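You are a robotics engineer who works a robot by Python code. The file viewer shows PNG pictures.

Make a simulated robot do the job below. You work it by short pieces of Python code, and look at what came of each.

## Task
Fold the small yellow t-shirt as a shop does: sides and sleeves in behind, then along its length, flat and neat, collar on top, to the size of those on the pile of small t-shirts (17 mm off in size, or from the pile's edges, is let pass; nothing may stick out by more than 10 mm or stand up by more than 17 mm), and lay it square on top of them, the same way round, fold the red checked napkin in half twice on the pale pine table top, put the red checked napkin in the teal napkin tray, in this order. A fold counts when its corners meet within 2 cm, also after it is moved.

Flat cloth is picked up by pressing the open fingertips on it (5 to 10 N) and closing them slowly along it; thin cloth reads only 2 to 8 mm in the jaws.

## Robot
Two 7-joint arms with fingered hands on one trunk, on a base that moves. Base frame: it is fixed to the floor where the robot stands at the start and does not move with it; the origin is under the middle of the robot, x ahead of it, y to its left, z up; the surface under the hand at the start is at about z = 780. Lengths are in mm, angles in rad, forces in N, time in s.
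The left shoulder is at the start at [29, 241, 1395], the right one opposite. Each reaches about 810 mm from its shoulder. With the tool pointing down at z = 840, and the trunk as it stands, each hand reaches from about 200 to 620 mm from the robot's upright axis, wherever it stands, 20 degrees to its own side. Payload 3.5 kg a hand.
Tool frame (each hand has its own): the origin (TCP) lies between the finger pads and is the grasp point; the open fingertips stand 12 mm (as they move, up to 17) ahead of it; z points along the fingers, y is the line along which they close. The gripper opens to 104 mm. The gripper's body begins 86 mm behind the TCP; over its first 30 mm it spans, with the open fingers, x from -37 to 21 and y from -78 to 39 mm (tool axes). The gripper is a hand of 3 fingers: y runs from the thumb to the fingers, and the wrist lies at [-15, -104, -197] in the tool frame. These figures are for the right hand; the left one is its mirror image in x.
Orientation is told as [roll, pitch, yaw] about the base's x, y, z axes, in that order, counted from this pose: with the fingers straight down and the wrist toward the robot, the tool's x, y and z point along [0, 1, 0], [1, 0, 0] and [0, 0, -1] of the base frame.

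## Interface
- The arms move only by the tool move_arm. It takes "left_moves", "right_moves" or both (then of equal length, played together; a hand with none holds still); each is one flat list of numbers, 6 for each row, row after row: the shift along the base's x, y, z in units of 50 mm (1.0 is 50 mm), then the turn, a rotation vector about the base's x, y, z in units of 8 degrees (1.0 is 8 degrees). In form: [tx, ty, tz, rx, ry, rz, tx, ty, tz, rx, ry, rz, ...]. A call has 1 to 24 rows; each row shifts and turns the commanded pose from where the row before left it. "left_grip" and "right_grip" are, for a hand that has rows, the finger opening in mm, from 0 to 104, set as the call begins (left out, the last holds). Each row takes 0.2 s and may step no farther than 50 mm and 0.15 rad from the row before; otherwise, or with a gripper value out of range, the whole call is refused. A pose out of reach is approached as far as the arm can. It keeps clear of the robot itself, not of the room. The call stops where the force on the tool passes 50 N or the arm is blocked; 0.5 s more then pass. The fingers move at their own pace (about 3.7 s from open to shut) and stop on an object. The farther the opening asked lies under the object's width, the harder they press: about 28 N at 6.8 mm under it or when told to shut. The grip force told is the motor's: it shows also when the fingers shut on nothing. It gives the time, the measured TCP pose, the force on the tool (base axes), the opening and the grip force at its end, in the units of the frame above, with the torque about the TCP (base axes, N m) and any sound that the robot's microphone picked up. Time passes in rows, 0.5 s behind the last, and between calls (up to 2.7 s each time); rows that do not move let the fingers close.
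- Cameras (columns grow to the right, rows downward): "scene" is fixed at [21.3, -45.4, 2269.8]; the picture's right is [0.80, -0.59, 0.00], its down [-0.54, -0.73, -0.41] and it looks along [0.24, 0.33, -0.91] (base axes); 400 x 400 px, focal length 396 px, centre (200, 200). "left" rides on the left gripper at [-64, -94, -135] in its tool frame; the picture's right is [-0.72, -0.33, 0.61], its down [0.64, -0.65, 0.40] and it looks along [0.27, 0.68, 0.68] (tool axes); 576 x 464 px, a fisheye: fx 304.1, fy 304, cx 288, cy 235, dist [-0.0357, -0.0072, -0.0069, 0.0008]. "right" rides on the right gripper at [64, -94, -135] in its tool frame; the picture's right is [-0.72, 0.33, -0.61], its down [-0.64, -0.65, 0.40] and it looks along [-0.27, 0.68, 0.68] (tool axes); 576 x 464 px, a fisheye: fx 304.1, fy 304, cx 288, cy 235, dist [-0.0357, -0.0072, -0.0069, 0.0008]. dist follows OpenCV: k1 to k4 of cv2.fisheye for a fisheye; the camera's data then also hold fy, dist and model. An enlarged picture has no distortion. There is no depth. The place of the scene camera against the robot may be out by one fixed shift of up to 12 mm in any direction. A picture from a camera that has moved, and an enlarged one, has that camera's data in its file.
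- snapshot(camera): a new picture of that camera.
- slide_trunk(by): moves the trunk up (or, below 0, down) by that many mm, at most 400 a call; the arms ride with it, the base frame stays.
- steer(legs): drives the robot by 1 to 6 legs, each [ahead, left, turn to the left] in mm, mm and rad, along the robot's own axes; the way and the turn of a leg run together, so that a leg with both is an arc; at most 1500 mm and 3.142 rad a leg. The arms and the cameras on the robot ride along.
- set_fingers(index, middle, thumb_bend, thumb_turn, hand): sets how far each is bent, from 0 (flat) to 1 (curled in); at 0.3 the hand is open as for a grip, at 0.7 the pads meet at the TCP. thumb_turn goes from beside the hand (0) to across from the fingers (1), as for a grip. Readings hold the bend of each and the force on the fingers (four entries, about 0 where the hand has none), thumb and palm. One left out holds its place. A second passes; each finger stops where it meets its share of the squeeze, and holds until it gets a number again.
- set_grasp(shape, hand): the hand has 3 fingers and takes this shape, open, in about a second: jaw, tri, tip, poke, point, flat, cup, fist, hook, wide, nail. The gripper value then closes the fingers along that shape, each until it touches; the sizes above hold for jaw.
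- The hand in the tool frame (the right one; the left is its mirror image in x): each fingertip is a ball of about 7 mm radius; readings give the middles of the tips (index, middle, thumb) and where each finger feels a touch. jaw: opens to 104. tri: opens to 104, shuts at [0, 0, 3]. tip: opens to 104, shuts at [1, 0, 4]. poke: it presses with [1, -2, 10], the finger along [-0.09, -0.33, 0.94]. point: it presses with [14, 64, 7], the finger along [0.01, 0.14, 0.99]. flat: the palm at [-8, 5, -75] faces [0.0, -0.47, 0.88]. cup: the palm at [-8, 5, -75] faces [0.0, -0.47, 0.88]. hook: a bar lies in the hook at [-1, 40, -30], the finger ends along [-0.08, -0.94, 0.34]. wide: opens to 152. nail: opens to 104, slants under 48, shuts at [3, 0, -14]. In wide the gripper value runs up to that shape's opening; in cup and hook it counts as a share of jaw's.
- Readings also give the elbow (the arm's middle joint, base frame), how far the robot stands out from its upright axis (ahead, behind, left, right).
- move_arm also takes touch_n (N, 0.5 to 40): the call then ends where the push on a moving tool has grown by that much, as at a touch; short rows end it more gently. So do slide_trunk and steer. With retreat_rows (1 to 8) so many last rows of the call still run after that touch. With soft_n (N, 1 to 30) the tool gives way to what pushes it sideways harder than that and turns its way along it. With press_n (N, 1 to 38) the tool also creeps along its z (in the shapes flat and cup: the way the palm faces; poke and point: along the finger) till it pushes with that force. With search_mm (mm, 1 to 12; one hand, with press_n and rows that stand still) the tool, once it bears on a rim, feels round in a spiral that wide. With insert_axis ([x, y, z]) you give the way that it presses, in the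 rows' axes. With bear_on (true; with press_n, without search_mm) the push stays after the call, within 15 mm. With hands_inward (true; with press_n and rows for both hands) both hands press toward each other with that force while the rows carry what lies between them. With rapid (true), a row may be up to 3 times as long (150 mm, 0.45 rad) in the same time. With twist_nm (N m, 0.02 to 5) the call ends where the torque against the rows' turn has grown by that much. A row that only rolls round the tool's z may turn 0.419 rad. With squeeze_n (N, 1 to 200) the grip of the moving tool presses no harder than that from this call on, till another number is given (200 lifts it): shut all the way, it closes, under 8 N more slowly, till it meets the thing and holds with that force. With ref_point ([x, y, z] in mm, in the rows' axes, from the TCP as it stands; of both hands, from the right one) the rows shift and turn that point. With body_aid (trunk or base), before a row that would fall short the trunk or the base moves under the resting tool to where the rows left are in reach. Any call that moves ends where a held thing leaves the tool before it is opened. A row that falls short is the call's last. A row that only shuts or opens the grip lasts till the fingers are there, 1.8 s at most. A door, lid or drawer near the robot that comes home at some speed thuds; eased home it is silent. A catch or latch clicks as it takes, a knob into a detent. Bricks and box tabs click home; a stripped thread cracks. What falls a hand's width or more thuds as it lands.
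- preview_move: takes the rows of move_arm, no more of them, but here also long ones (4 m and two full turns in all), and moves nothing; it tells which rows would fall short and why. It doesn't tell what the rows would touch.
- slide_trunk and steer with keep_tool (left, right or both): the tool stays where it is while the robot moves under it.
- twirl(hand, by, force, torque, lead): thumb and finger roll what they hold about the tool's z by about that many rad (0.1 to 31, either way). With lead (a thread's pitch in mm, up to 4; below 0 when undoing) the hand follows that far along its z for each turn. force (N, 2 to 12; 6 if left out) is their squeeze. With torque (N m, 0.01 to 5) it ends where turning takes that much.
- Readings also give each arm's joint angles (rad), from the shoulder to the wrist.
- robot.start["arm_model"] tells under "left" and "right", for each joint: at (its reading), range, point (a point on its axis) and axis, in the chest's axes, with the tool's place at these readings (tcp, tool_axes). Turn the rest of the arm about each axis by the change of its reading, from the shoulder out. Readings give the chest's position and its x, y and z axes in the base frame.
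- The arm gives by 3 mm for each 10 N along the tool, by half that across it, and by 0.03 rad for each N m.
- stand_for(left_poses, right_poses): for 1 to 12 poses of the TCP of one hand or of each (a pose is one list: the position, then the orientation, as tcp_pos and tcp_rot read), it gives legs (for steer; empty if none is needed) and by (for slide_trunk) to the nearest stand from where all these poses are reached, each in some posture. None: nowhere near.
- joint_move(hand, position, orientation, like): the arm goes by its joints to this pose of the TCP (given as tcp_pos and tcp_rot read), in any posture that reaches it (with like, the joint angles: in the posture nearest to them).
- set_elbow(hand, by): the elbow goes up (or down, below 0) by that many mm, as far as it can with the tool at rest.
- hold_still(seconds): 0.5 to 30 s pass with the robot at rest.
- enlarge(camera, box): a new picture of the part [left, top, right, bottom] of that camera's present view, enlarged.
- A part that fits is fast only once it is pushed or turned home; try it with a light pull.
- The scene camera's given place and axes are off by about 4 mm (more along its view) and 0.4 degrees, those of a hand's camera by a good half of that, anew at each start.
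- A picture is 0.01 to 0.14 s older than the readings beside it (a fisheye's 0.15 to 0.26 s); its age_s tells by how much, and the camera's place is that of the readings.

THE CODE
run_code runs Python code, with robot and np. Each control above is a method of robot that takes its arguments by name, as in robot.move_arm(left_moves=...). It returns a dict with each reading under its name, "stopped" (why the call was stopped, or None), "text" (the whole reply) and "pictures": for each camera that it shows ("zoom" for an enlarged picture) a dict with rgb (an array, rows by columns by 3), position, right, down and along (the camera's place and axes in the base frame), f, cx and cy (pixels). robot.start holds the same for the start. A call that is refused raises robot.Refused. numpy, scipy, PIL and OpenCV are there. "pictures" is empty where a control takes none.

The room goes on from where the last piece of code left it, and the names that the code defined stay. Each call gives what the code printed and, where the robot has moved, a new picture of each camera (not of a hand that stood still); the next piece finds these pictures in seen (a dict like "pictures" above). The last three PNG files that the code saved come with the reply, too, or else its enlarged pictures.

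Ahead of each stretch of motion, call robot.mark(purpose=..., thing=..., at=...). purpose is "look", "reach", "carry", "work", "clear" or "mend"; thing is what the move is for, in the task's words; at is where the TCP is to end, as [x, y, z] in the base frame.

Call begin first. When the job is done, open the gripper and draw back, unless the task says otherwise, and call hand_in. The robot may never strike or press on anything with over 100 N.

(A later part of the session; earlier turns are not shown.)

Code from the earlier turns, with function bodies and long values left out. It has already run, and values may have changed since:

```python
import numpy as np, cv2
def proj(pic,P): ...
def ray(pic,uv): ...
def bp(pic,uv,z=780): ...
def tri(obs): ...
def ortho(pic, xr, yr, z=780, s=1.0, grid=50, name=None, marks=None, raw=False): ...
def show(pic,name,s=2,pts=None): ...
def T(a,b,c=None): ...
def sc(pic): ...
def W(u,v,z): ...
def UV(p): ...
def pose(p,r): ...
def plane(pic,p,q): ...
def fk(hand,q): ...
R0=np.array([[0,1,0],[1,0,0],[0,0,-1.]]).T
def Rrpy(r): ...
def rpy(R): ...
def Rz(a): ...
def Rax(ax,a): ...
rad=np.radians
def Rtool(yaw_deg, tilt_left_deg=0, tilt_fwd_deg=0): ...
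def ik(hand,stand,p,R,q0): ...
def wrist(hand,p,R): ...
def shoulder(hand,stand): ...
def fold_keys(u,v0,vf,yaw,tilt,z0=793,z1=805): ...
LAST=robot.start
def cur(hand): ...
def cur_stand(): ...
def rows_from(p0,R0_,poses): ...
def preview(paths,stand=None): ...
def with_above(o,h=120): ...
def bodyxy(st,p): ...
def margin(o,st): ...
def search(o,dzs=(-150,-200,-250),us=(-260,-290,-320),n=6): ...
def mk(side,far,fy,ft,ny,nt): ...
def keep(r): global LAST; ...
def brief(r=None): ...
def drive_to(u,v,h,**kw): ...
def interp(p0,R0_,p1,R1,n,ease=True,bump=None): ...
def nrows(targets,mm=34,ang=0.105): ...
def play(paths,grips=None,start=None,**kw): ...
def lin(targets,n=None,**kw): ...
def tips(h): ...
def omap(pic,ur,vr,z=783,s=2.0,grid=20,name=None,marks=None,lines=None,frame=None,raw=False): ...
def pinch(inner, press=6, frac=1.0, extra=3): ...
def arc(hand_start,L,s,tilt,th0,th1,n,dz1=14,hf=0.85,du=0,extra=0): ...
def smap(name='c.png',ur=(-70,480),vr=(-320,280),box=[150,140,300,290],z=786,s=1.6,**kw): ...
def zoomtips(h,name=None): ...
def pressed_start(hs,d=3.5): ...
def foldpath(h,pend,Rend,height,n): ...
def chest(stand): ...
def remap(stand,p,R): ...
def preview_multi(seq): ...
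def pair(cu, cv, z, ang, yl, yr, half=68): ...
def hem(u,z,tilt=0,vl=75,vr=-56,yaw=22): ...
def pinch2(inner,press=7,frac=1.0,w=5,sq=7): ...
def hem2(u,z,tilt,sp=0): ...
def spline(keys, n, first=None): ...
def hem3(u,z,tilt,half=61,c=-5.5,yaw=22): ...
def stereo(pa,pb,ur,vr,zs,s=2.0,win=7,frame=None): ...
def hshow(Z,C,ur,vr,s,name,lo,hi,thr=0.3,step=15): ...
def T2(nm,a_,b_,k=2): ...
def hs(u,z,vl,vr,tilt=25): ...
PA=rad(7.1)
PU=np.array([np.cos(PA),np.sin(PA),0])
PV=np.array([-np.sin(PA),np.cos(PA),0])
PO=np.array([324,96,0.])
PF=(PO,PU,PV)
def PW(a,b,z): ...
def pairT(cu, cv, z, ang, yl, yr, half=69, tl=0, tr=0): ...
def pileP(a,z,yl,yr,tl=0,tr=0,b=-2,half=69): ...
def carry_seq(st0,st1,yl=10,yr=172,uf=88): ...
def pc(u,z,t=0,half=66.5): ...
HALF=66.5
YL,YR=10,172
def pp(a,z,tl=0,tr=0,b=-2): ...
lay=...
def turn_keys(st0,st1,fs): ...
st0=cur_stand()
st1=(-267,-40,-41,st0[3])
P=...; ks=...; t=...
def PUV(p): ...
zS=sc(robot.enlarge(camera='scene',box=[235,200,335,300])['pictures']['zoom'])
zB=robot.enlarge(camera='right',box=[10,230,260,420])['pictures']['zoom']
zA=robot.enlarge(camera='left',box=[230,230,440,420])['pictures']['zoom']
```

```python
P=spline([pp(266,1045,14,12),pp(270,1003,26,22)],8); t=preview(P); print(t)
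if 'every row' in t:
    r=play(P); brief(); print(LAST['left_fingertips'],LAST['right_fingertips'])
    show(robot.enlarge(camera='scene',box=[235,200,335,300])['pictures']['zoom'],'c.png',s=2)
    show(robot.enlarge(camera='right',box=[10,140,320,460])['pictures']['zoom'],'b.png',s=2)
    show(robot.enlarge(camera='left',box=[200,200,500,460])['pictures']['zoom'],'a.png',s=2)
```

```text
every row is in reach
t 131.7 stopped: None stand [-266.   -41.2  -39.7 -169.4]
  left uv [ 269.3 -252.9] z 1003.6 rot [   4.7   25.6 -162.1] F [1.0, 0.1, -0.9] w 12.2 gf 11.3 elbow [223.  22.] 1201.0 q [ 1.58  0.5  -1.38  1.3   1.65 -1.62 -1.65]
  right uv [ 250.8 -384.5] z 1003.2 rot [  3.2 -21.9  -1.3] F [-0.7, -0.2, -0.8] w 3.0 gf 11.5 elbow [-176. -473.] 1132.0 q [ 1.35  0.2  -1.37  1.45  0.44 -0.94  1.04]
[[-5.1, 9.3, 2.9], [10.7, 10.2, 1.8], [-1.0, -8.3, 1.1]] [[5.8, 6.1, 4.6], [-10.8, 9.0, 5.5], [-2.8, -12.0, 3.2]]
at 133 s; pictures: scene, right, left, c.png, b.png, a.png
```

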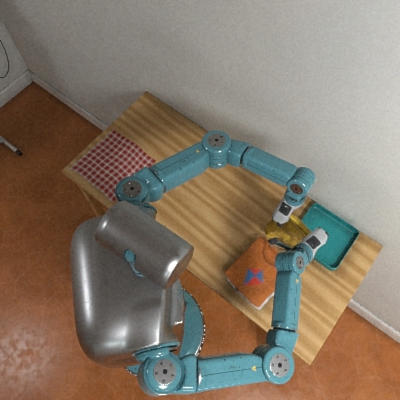

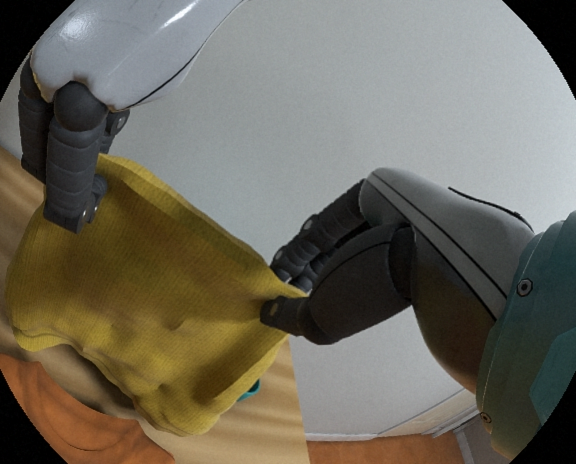

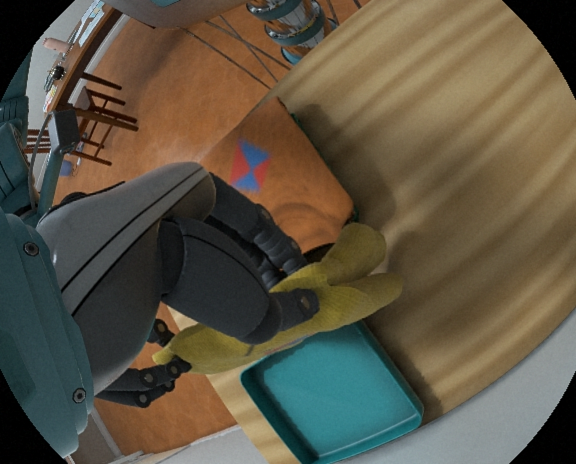

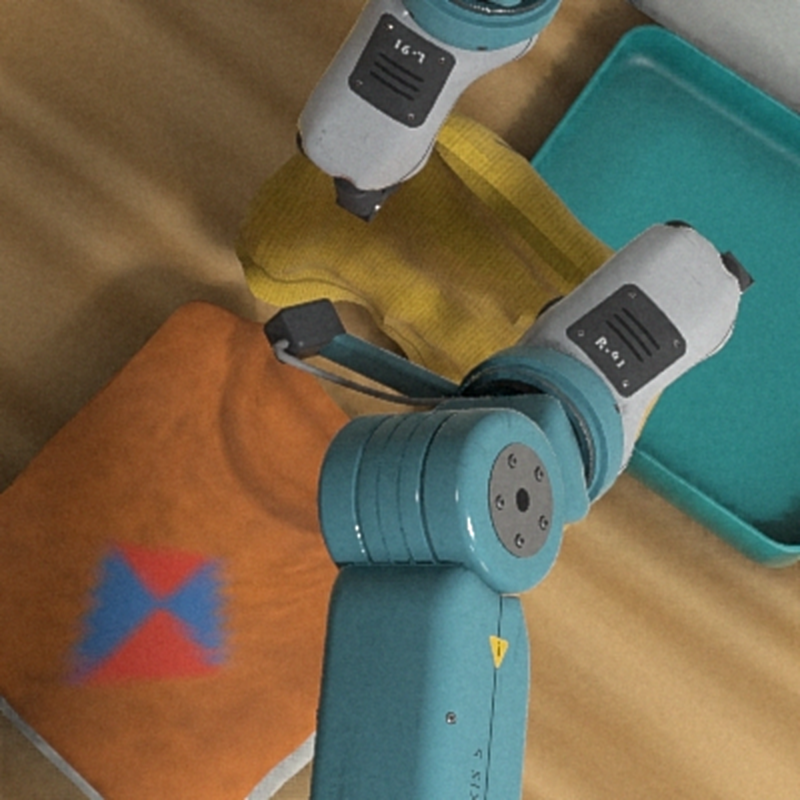

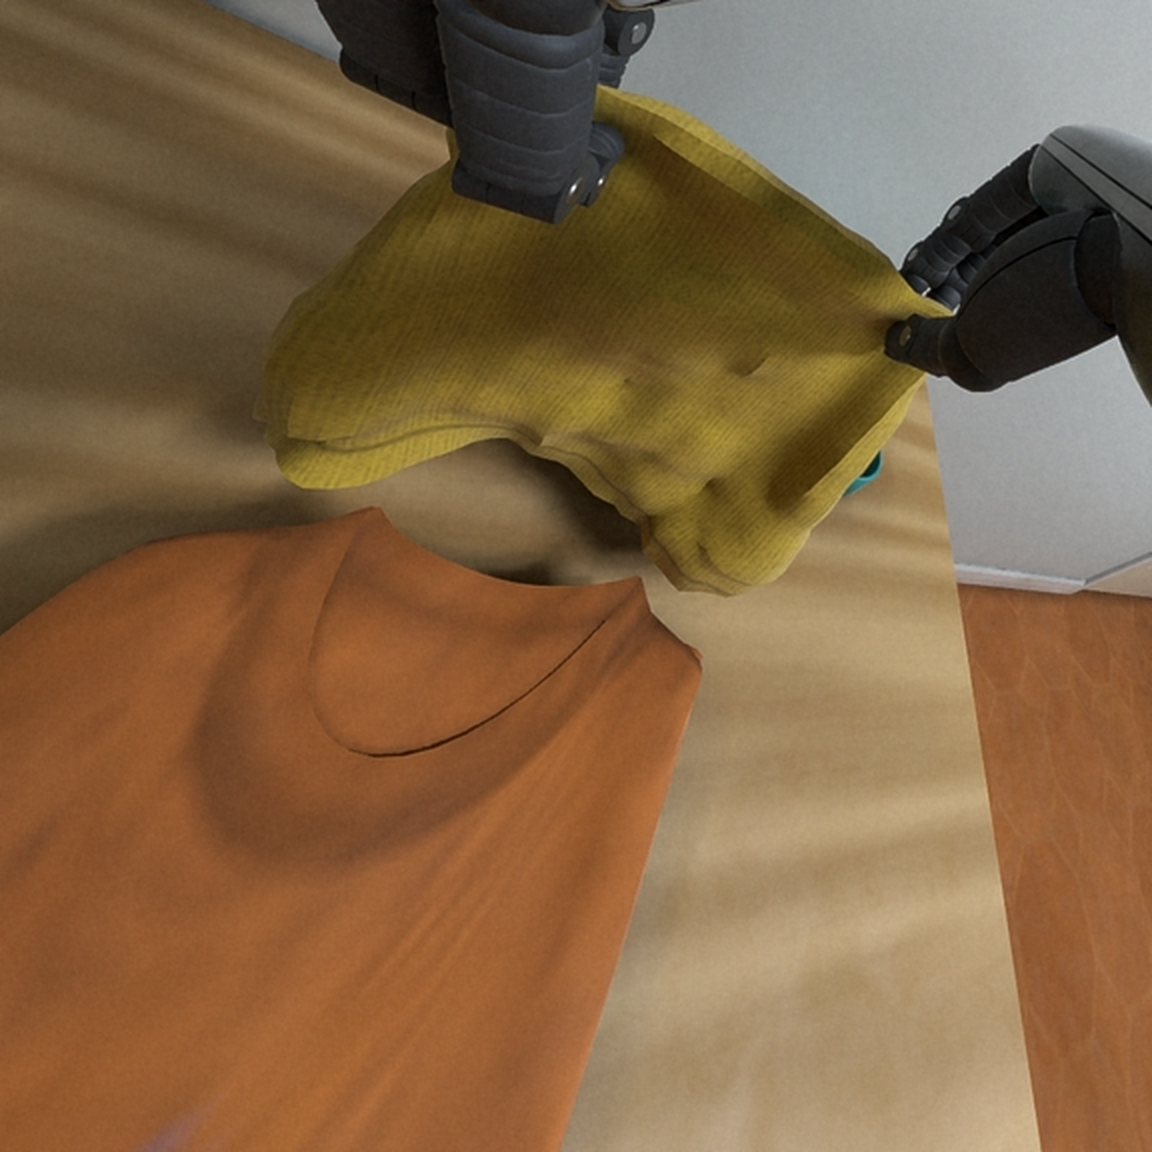

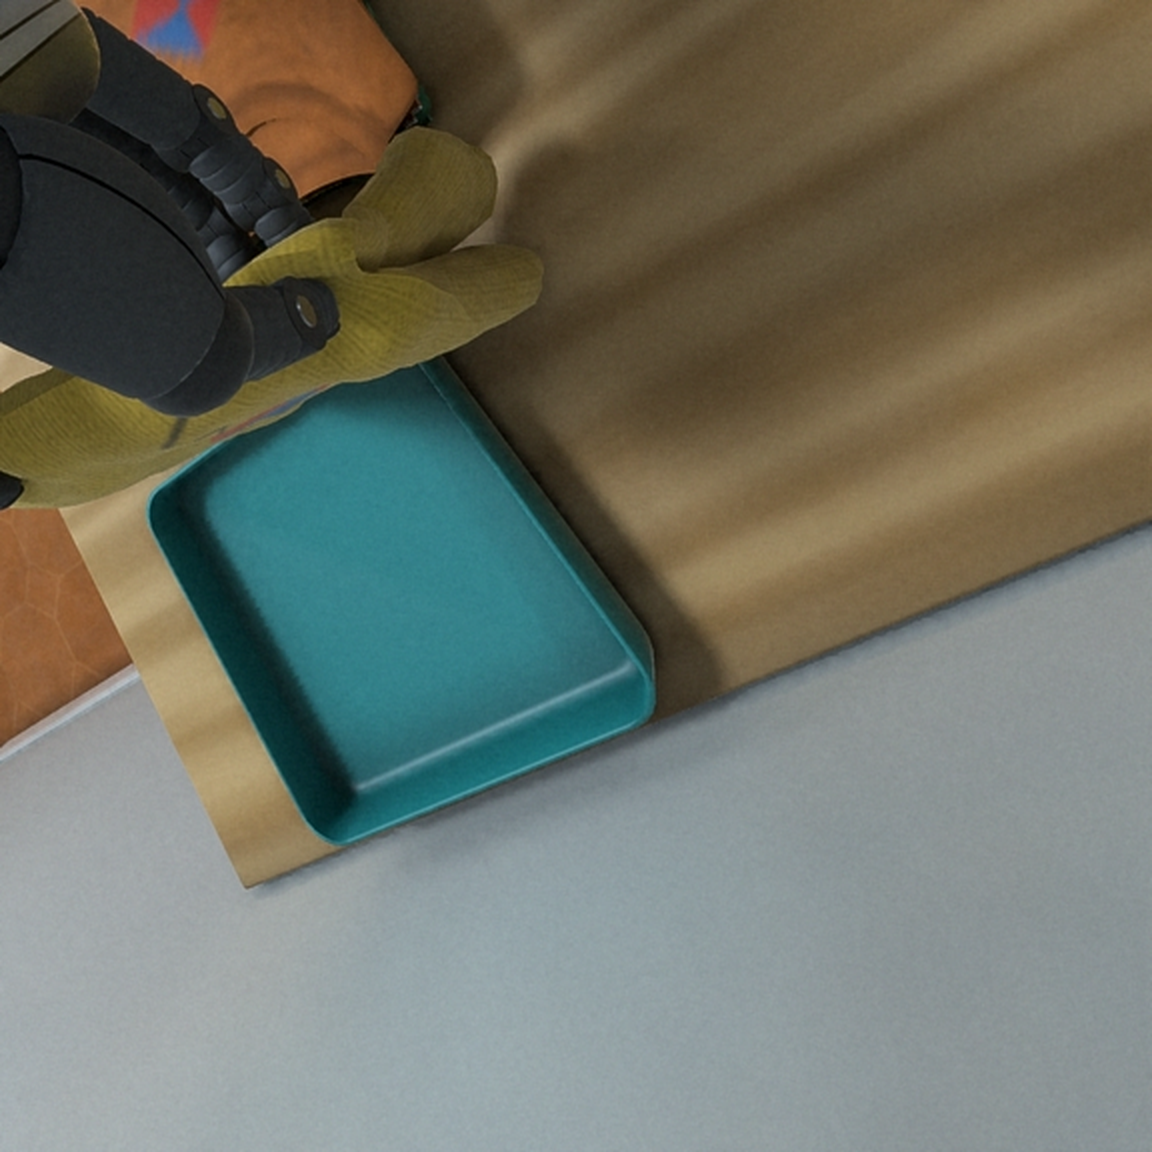

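```python
P=spline([pp(240,996,26,22),pp(190,980,27,22),pp(135,945,29,22),pp(88,903,32,22),pp(62,880,35,22)],20); t=preview(P); print(t)
def pmap(pic,name,z=855,ar=(-40,290),br=(-130,130),s=3,**kw):
    out=[(1,88),(204,88),(224,50),(211,-2),(224,-50),(203,-91),(1,-91),(1,88)]
    omap(pic,ar,br,z=z,s=s,grid=10,name=name,frame=PF,lines=[out],**kw)
if 'every row' in t:
    r=play(P); brief(); print(LAST['left_fingertips'],LAST['right_fingertips'])
    pmap(sc(robot.enlarge(camera='scene',box=[215,220,315,320])['pictures']['zoom']),'c.png')
    pmap(robot.snapshot(camera='left')['pictures']['left'],'a.png')
    show(robot.enlarge(camera='right',box=[0,120,340,464])['pictures']['zoom'],'b.png',s=2)
```

```text
every row is in reach
t 137.6 stopped: None stand [-266.   -41.2  -39.7 -169.9]
  left uv [  63.3 -223.8] z 880.1 rot [   7.    34.2 -160.3] F [0.4, -0.8, -0.8] w 12.2 gf 10.9 elbow [203.   8.] 1127.0 q [ 1.35  0.42 -1.64  2.01  1.17 -1.41 -0.83]
  right uv [  44.3 -355.7] z 879.8 rot [  3.1 -21.3  -1.3] F [-0.6, 0.4, -0.7] w 3.0 gf 11.0 elbow [-337. -512.] 1054.0 q [ 0.95  0.68 -1.53  2.15 -0.1  -1.08  1.35]
[[-5.1, 9.3, 2.9], [10.7, 10.2, 1.8], [-1.0, -8.3, 1.1]] [[5.8, 6.1, 4.6], [-10.8, 9.0, 5.5], [-2.8, -12.0, 3.2]]
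at 138 s; pictures: scene, right, left, c.png, a.png, b.png
```

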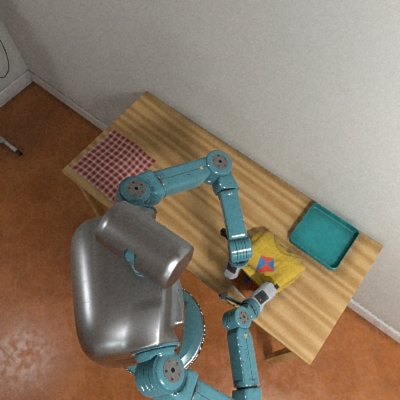

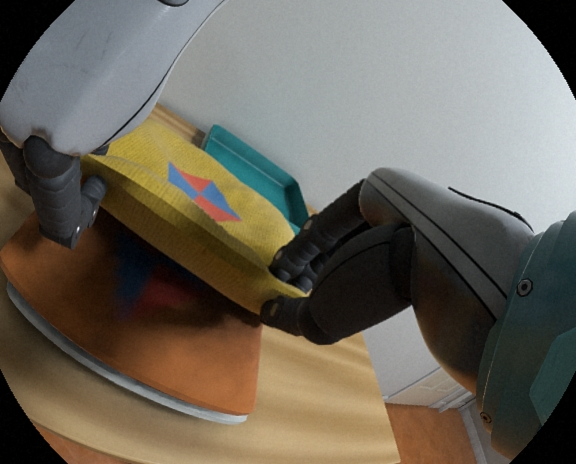

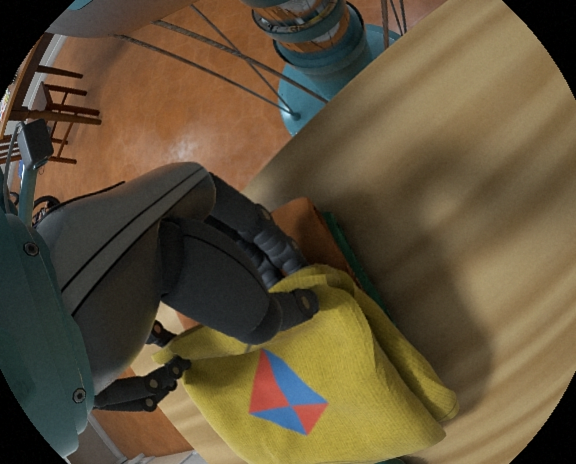

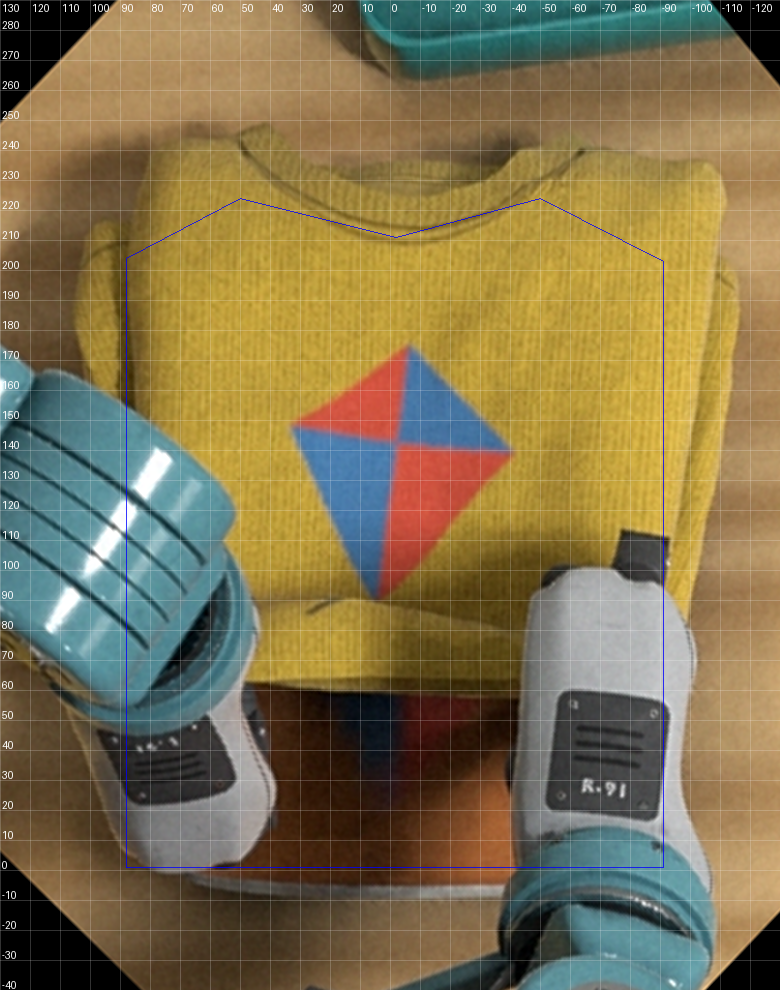

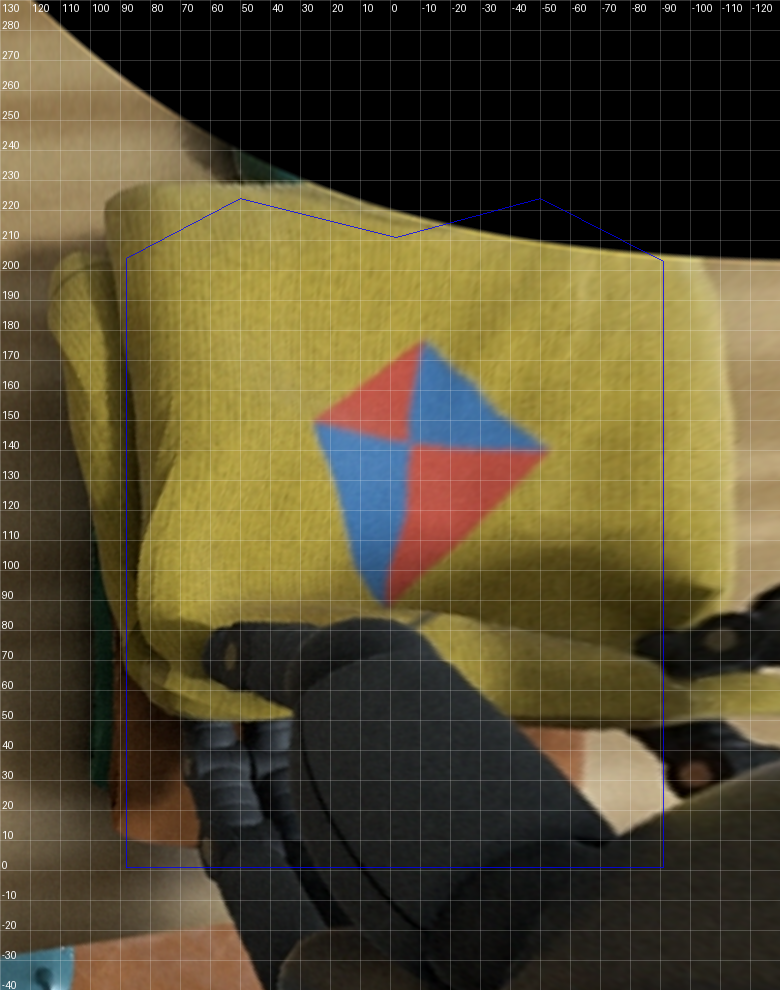

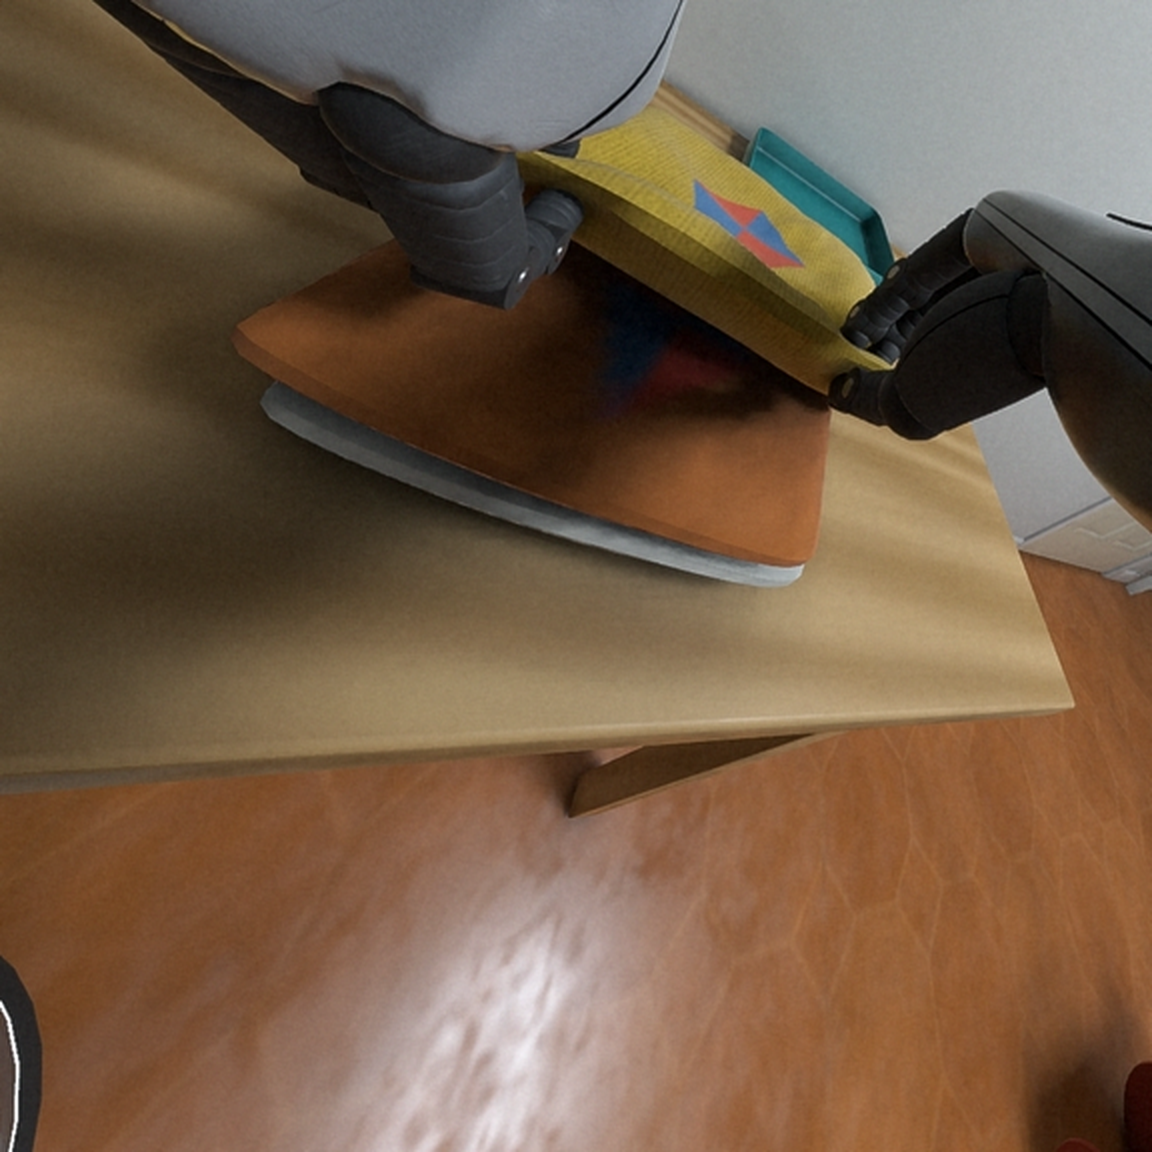

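```python
P=lin({h:v for h,v in pp(48,869,35,22,b=-1).items()},n=3); r=play(P); brief()
robot.mark(purpose='clear',thing='small yellow t-shirt',at=[float(x) for x in PW(10,0,930)])
P=spline([pp(30,872,30,20,b=-1),pp(8,882,18,12,b=-1),pp(5,935,4,2,b=-1)],9)
for h in P: P[h]=[cur(h)]*2+P[h]
t=preview(P); print(t)
if 'every row' in t:
    r=play(P,grips={'left':32,'right':32}); brief()
    pmap(sc(robot.enlarge(camera='scene',box=[215,220,315,320])['pictures']['zoom']),'c.png',z=860)
    pmap(robot.snapshot(camera='left')['pictures']['left'],'a.png',z=860)
    show(robot.enlarge(camera='right',box=[0,120,340,464])['pictures']['zoom'],'b.png',s=2)
```

```text
t 139.1 stopped: None stand [-266.   -41.2  -39.7 -169.8]
  left uv [  49.9 -221.6] z 868.7 rot [   6.7   34.6 -161. ] F [1.3, -0.1, -1.3] w 12.2 gf 11.4 elbow [197.   2.] 1119.0 q [ 1.32  0.39 -1.66  2.01  1.13 -1.41 -0.8 ]
  right uv [  32.1 -352.6] z 869.2 rot [  3.2 -22.   -1.3] F [-0.2, 0.7, -0.7] w 3.0 gf 10.4 elbow [-350. -509.] 1048.0 q [ 0.9   0.7  -1.54  2.16 -0.18 -1.07  1.38]
every row is in reach
t 142.6 stopped: None stand [-266.   -41.2  -39.7 -170. ]
  left uv [   7.8 -214.9] z 935.1 rot [   0.8    4.  -162.9] F [-0.1, 0.2, -0.8] w 31.7 gf 0.1 elbow [208.  33.] 1120.0 q [ 1.28  0.5  -1.39  1.93  1.73 -1.37 -1.06]
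  right uv [ -11.7 -347. ] z 935.2 rot [ 0.3 -2.2 -1.2] F [0.3, -0.6, -0.4] w 33.5 gf 0.0 elbow [-315. -534.] 1101.0 q [ 1.16  0.69 -1.43  2.35  0.52 -1.44  1.19]
at 143 s; pictures: scene, right, left, c.png, a.png, b.png
```

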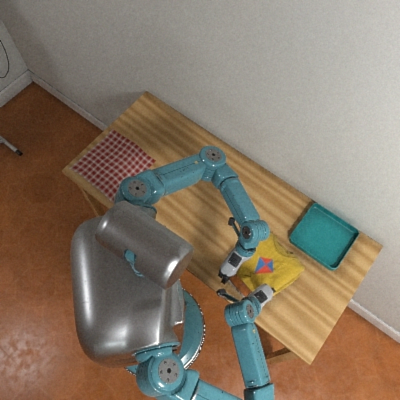

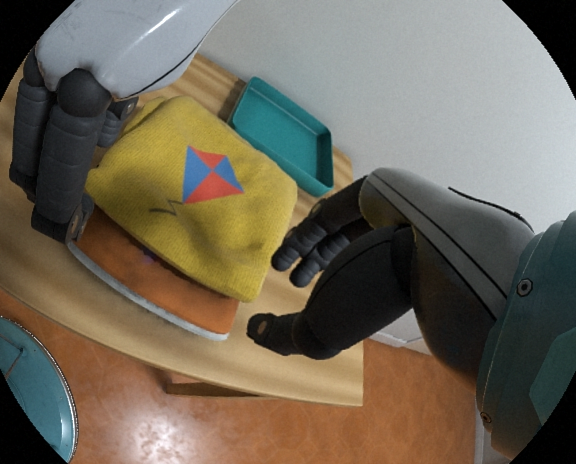

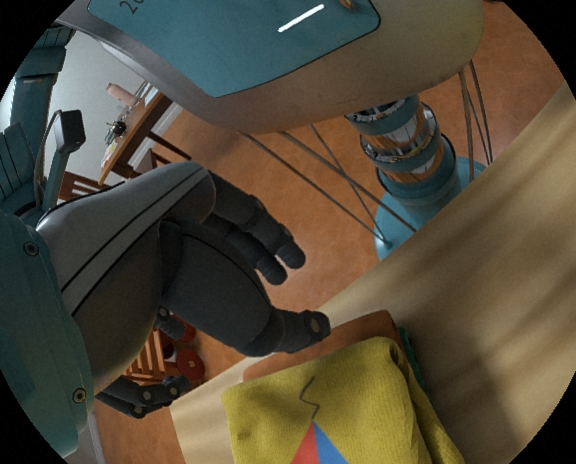

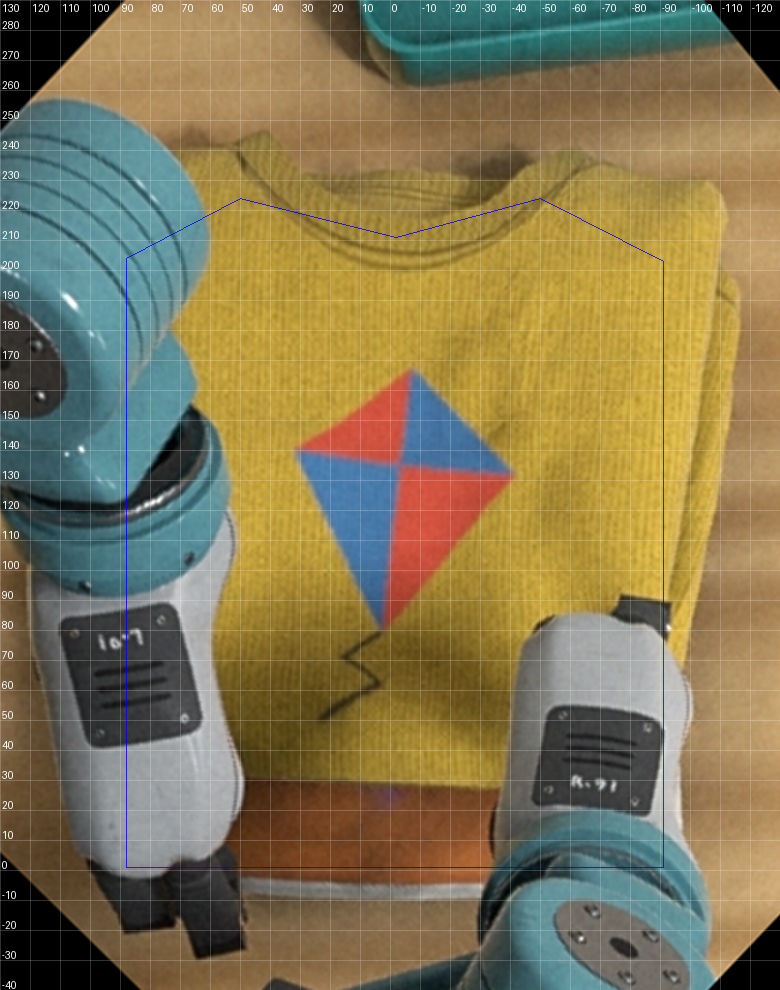

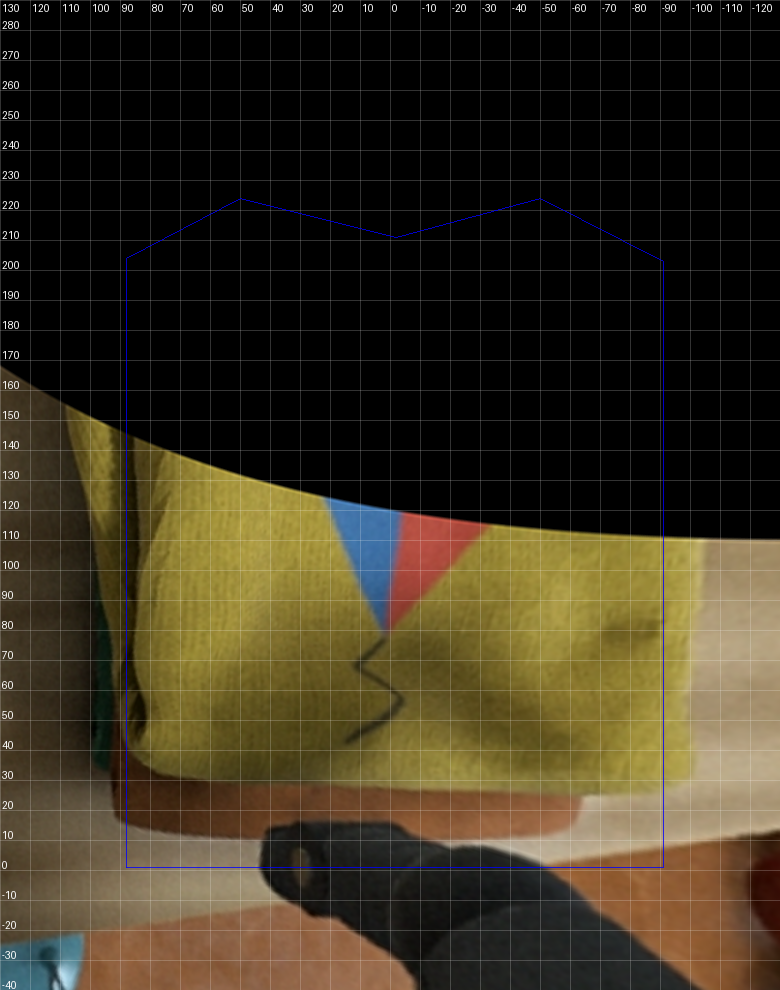

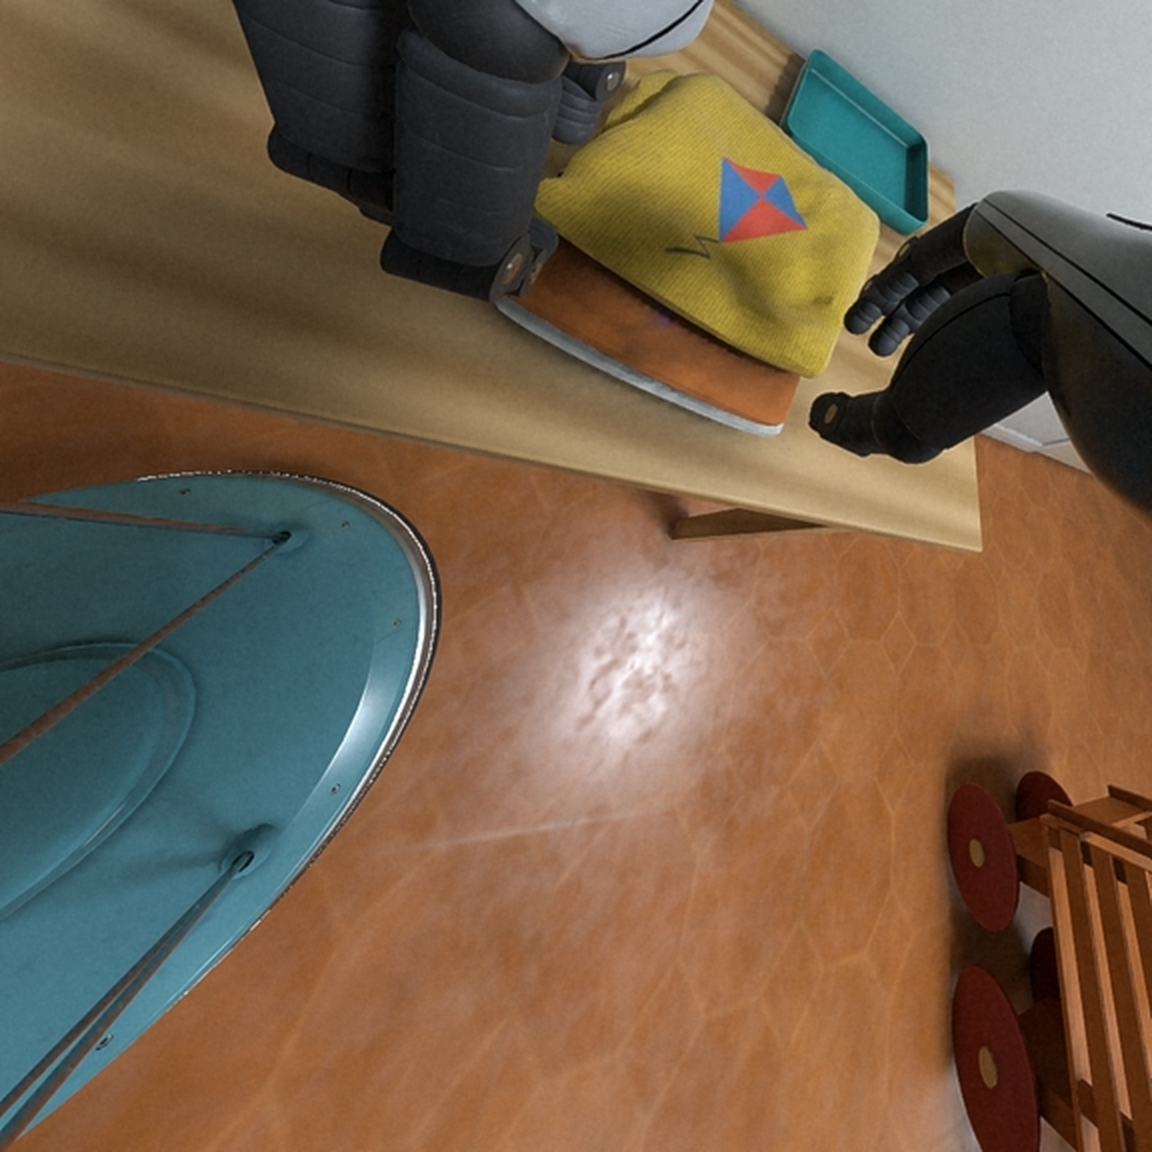

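```python
def RP(yaw,tl=0,tf=0):
    # yaw in the pile's frame; lean left / forward
    return Rax(PV,rad(tf))@Rax(PU,-rad(tl))@Rz(PA+rad(yaw))@R0
def sym(a,z,bl,br,tf=0,yaw=22,al=None,tin=0):
    return {'left':(PW(a if al is None else al,bl,z),RP(-yaw,-tin,tf)),'right':(PW(a,br,z),RP(yaw,tin,tf))}
robot.mark(purpose='mend',thing='small yellow t-shirt',at=[float(x) for x in PW(225,68,855)])
c=UV(PW(-345,-2,0)); print(c)
r=drive_to(c[0],c[1],-8); brief()
P=spline([{'left':(PW(110,90,950),RP(-95)),'right':(PW(120,-95,950),RP(10))},sym(222,925,72,-80)],22); t=preview(P); print(t)
if 'every row' in t and not r['stopped']:
    r=play(P,grips={'left':44,'right':44}); brief()
    zA=robot.enlarge(camera='left',box=[220,90,520,420])['pictures']['zoom']; zB=robot.enlarge(camera='right',box=[56,90,356,420])['pictures']['zoom']
    show(zA,'a.png'); show(zB,'b.png')
    pmap(sc(robot.enlarge(camera='scene',box=[215,220,315,320])['pictures']['zoom']),'c.png',z=855)
```

```text
[-348.92661038 -233.28493316]
t 144.8 stopped: None stand [-347.5 -234.3   -8.5 -170. ]
  left uv [ -26.1 -237.6] z 935.2 rot [   0.8    4.1 -131.7] F [-0.3, 0.7, 0.0] w 31.7 gf 0.0 elbow [17. 78.] 1120.0 q [ 1.28  0.5  -1.39  1.93  1.73 -1.37 -1.06]
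  right uv [  26.4 -360.7] z 935.1 rot [ 0.4 -2.3 30.1] F [0.5, -0.1, -0.7] w 33.5 gf 0.1 elbow [-135. -678.] 1101.0 q [ 1.16  0.69 -1.43  2.35  0.51 -1.44  1.19]
every row is in reach
t 149.7 stopped: None stand [-347.6 -234.5   -8.5 -170. ]
  left uv [ 222.9 -239. ] z 925.2 rot [  0.2   0.  -14.6] F [-0.5, 0.4, -0.1] w 42.6 gf 0.0 elbow [15. 76.] 1116.0 q [ 1.26  0.49 -1.31  1.61  0.77 -1.14  0.77]
  right uv [ 201.7 -389.1] z 925.5 rot [ 0.  -0.2 29. ] F [0.1, -0.7, 0.1] w 43.8 gf 0.0 elbow [ -89. -633.] 1119.0 q [ 1.28  0.49 -1.33  1.6   0.78 -1.12  0.76]
at 150 s; pictures: scene, right, left, a.png, b.png, c.png
```

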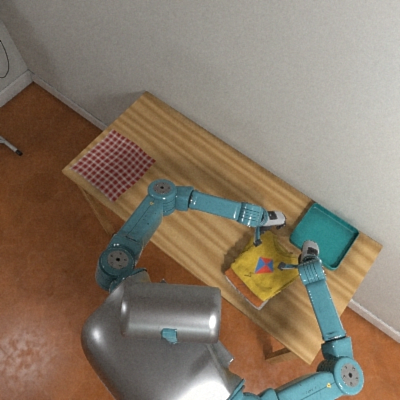

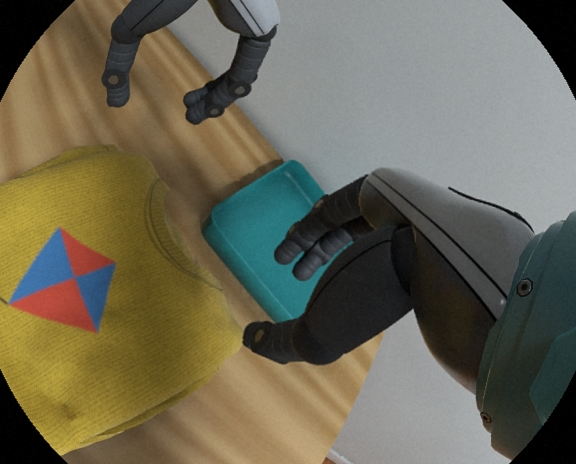

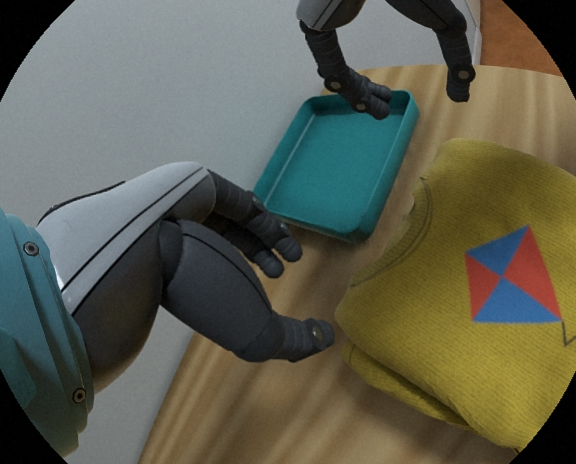

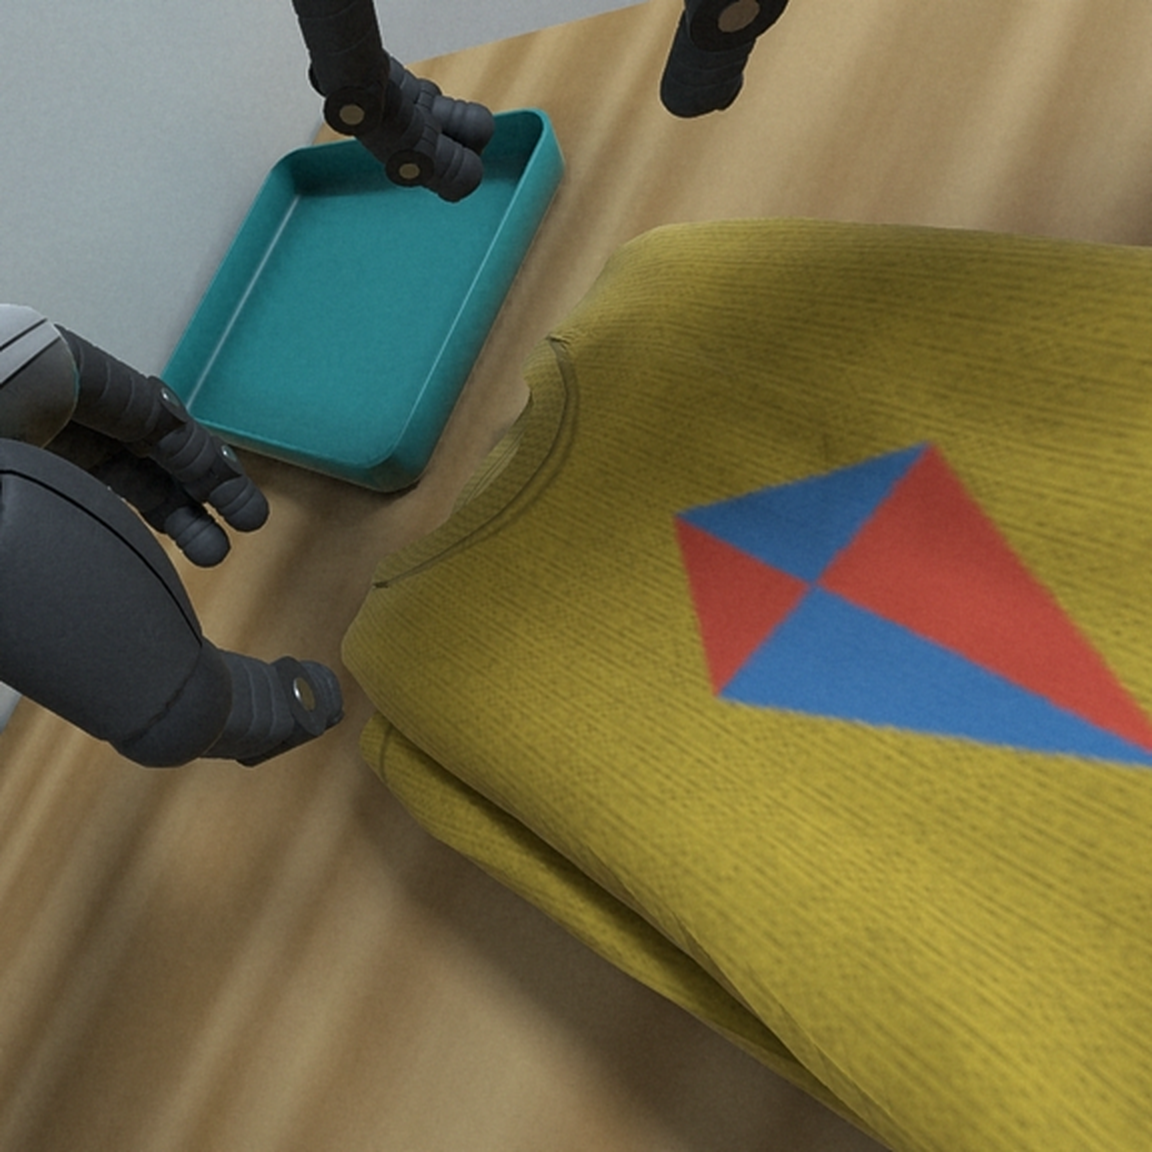

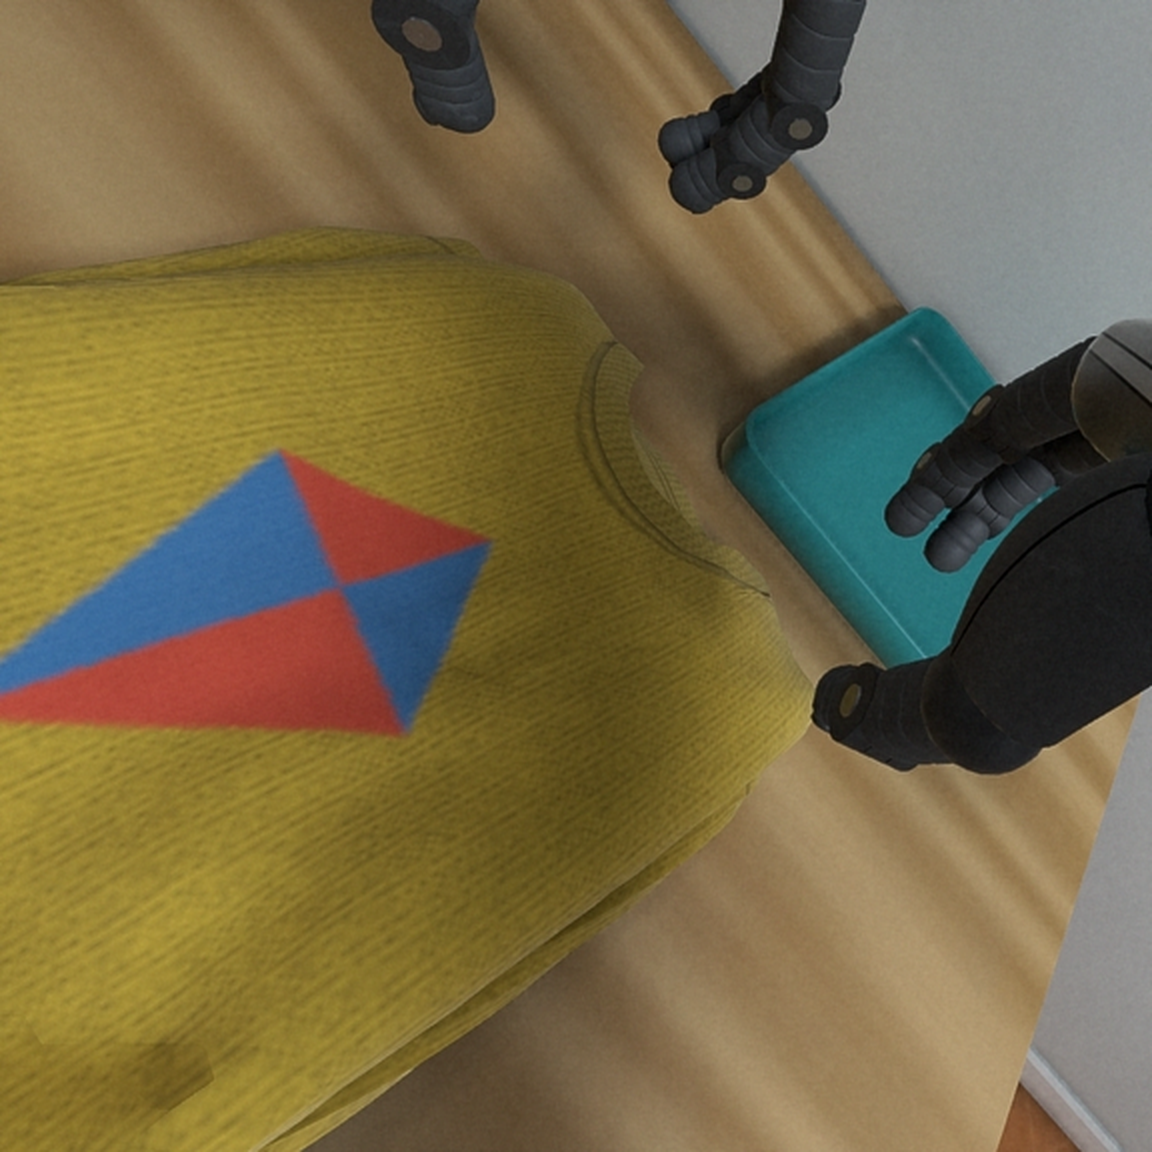

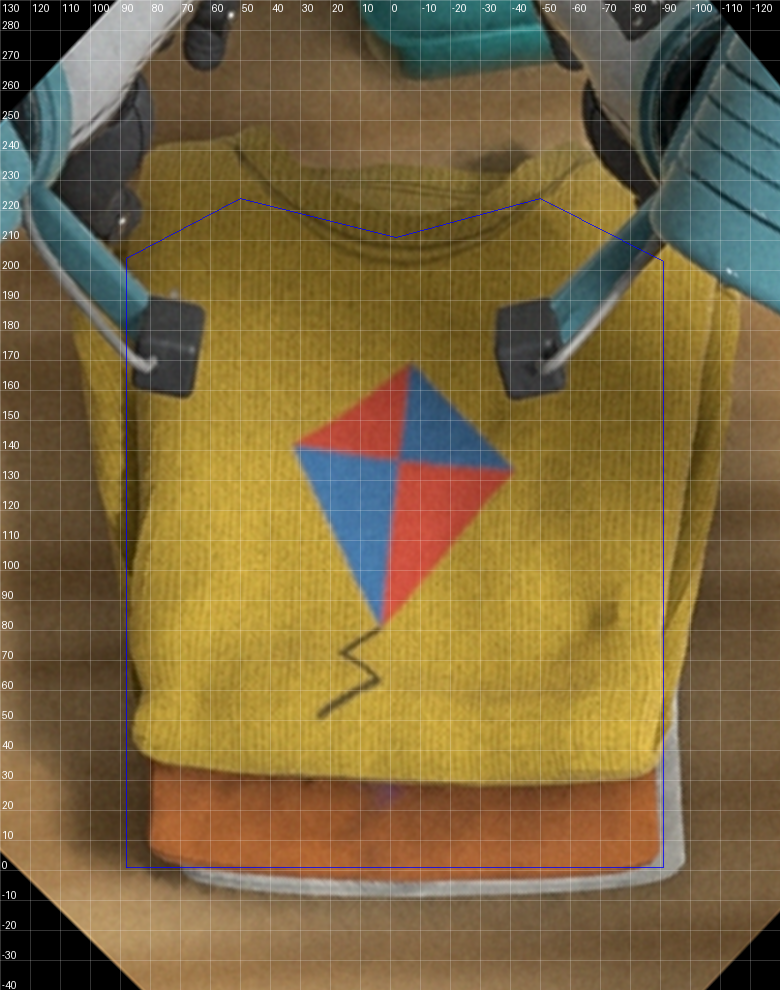

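```python
brief()
def T3(nm,a_,b_,k=2,A=None,B=None):
    p,e=tri([(A or zA,np.array(a_)/k),(B or zB,np.array(b_)/k)]); print(nm,PUV(p).round(1),round(p[2],1),np.round(e,1)); return p
T3('kite c',(815,586),(340,586));T3('kite top',(676,516),(491,542));T3('kite L',(719,696),(282,449));T3('kite R',(931,442),(406,736))
T3('collar seam L',(377,585),(615,342));T3('collar seam R',(550,338),(770,596))
T3('shoulder L',(343,650),(570,283));T3('shoulder R',(660,227),(812,705)); T3('hem stitch L',(385,735),(437,238))
T3('tray corner',(378,468),(750,425))
zS=sc(robot.enlarge(camera='scene',box=[250,225,310,285])['pictures']['zoom']); show(zS,'c.png',s=2)
show(robot.enlarge(camera='left',box=[320,260,440,400])['pictures']['zoom'],'a.png',s=1); show(robot.enlarge(camera='right',box=[150,280,270,410])['pictures']['zoom'],'b.png',s=1)
```

```text
t 149.7 stopped: None stand [-347.6 -234.5   -8.5 -170. ]
  left uv [ 222.9 -239. ] z 925.2 rot [  0.2   0.  -14.6] F [-0.5, 0.4, -0.1] w 42.6 gf 0.0 elbow [15. 76.] 1116.0 q [ 1.26  0.49 -1.31  1.61  0.77 -1.14  0.77]
  right uv [ 201.7 -389.1] z 925.5 rot [ 0.  -0.2 29. ] F [0.1, -0.7, 0.1] w 43.8 gf 0.0 elbow [ -89. -633.] 1119.0 q [ 1.28  0.49 -1.33  1.6   0.78 -1.12  0.76]
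kite c [135.5  -4.1] 868.2 [0.2 0.2]
kite top [167.1  -8. ] 866.3 [0.2 0.2]
kite L [138.9  29. ] 873.4 [0.6 0.6]
kite R [130.9 -41.7] 874.1 [0.4 0.4]
collar seam L [250.   52.8] 837.0 [0.2 0.2]
collar seam R [245.4 -63. ] 837.3 [0.1 0.1]
shoulder L [247.6  81. ] 836.5 [0. 0.]
shoulder R [ 221.6 -100.1] 858.9 [1.2 1.2]
hem stitch L [203.4  89.5] 859.9 [0.8 0.8]
tray corner [300.    7.8] 812.9 [0.9 0.9]
at 150 s; pictures: c.png, a.png, b.png
```

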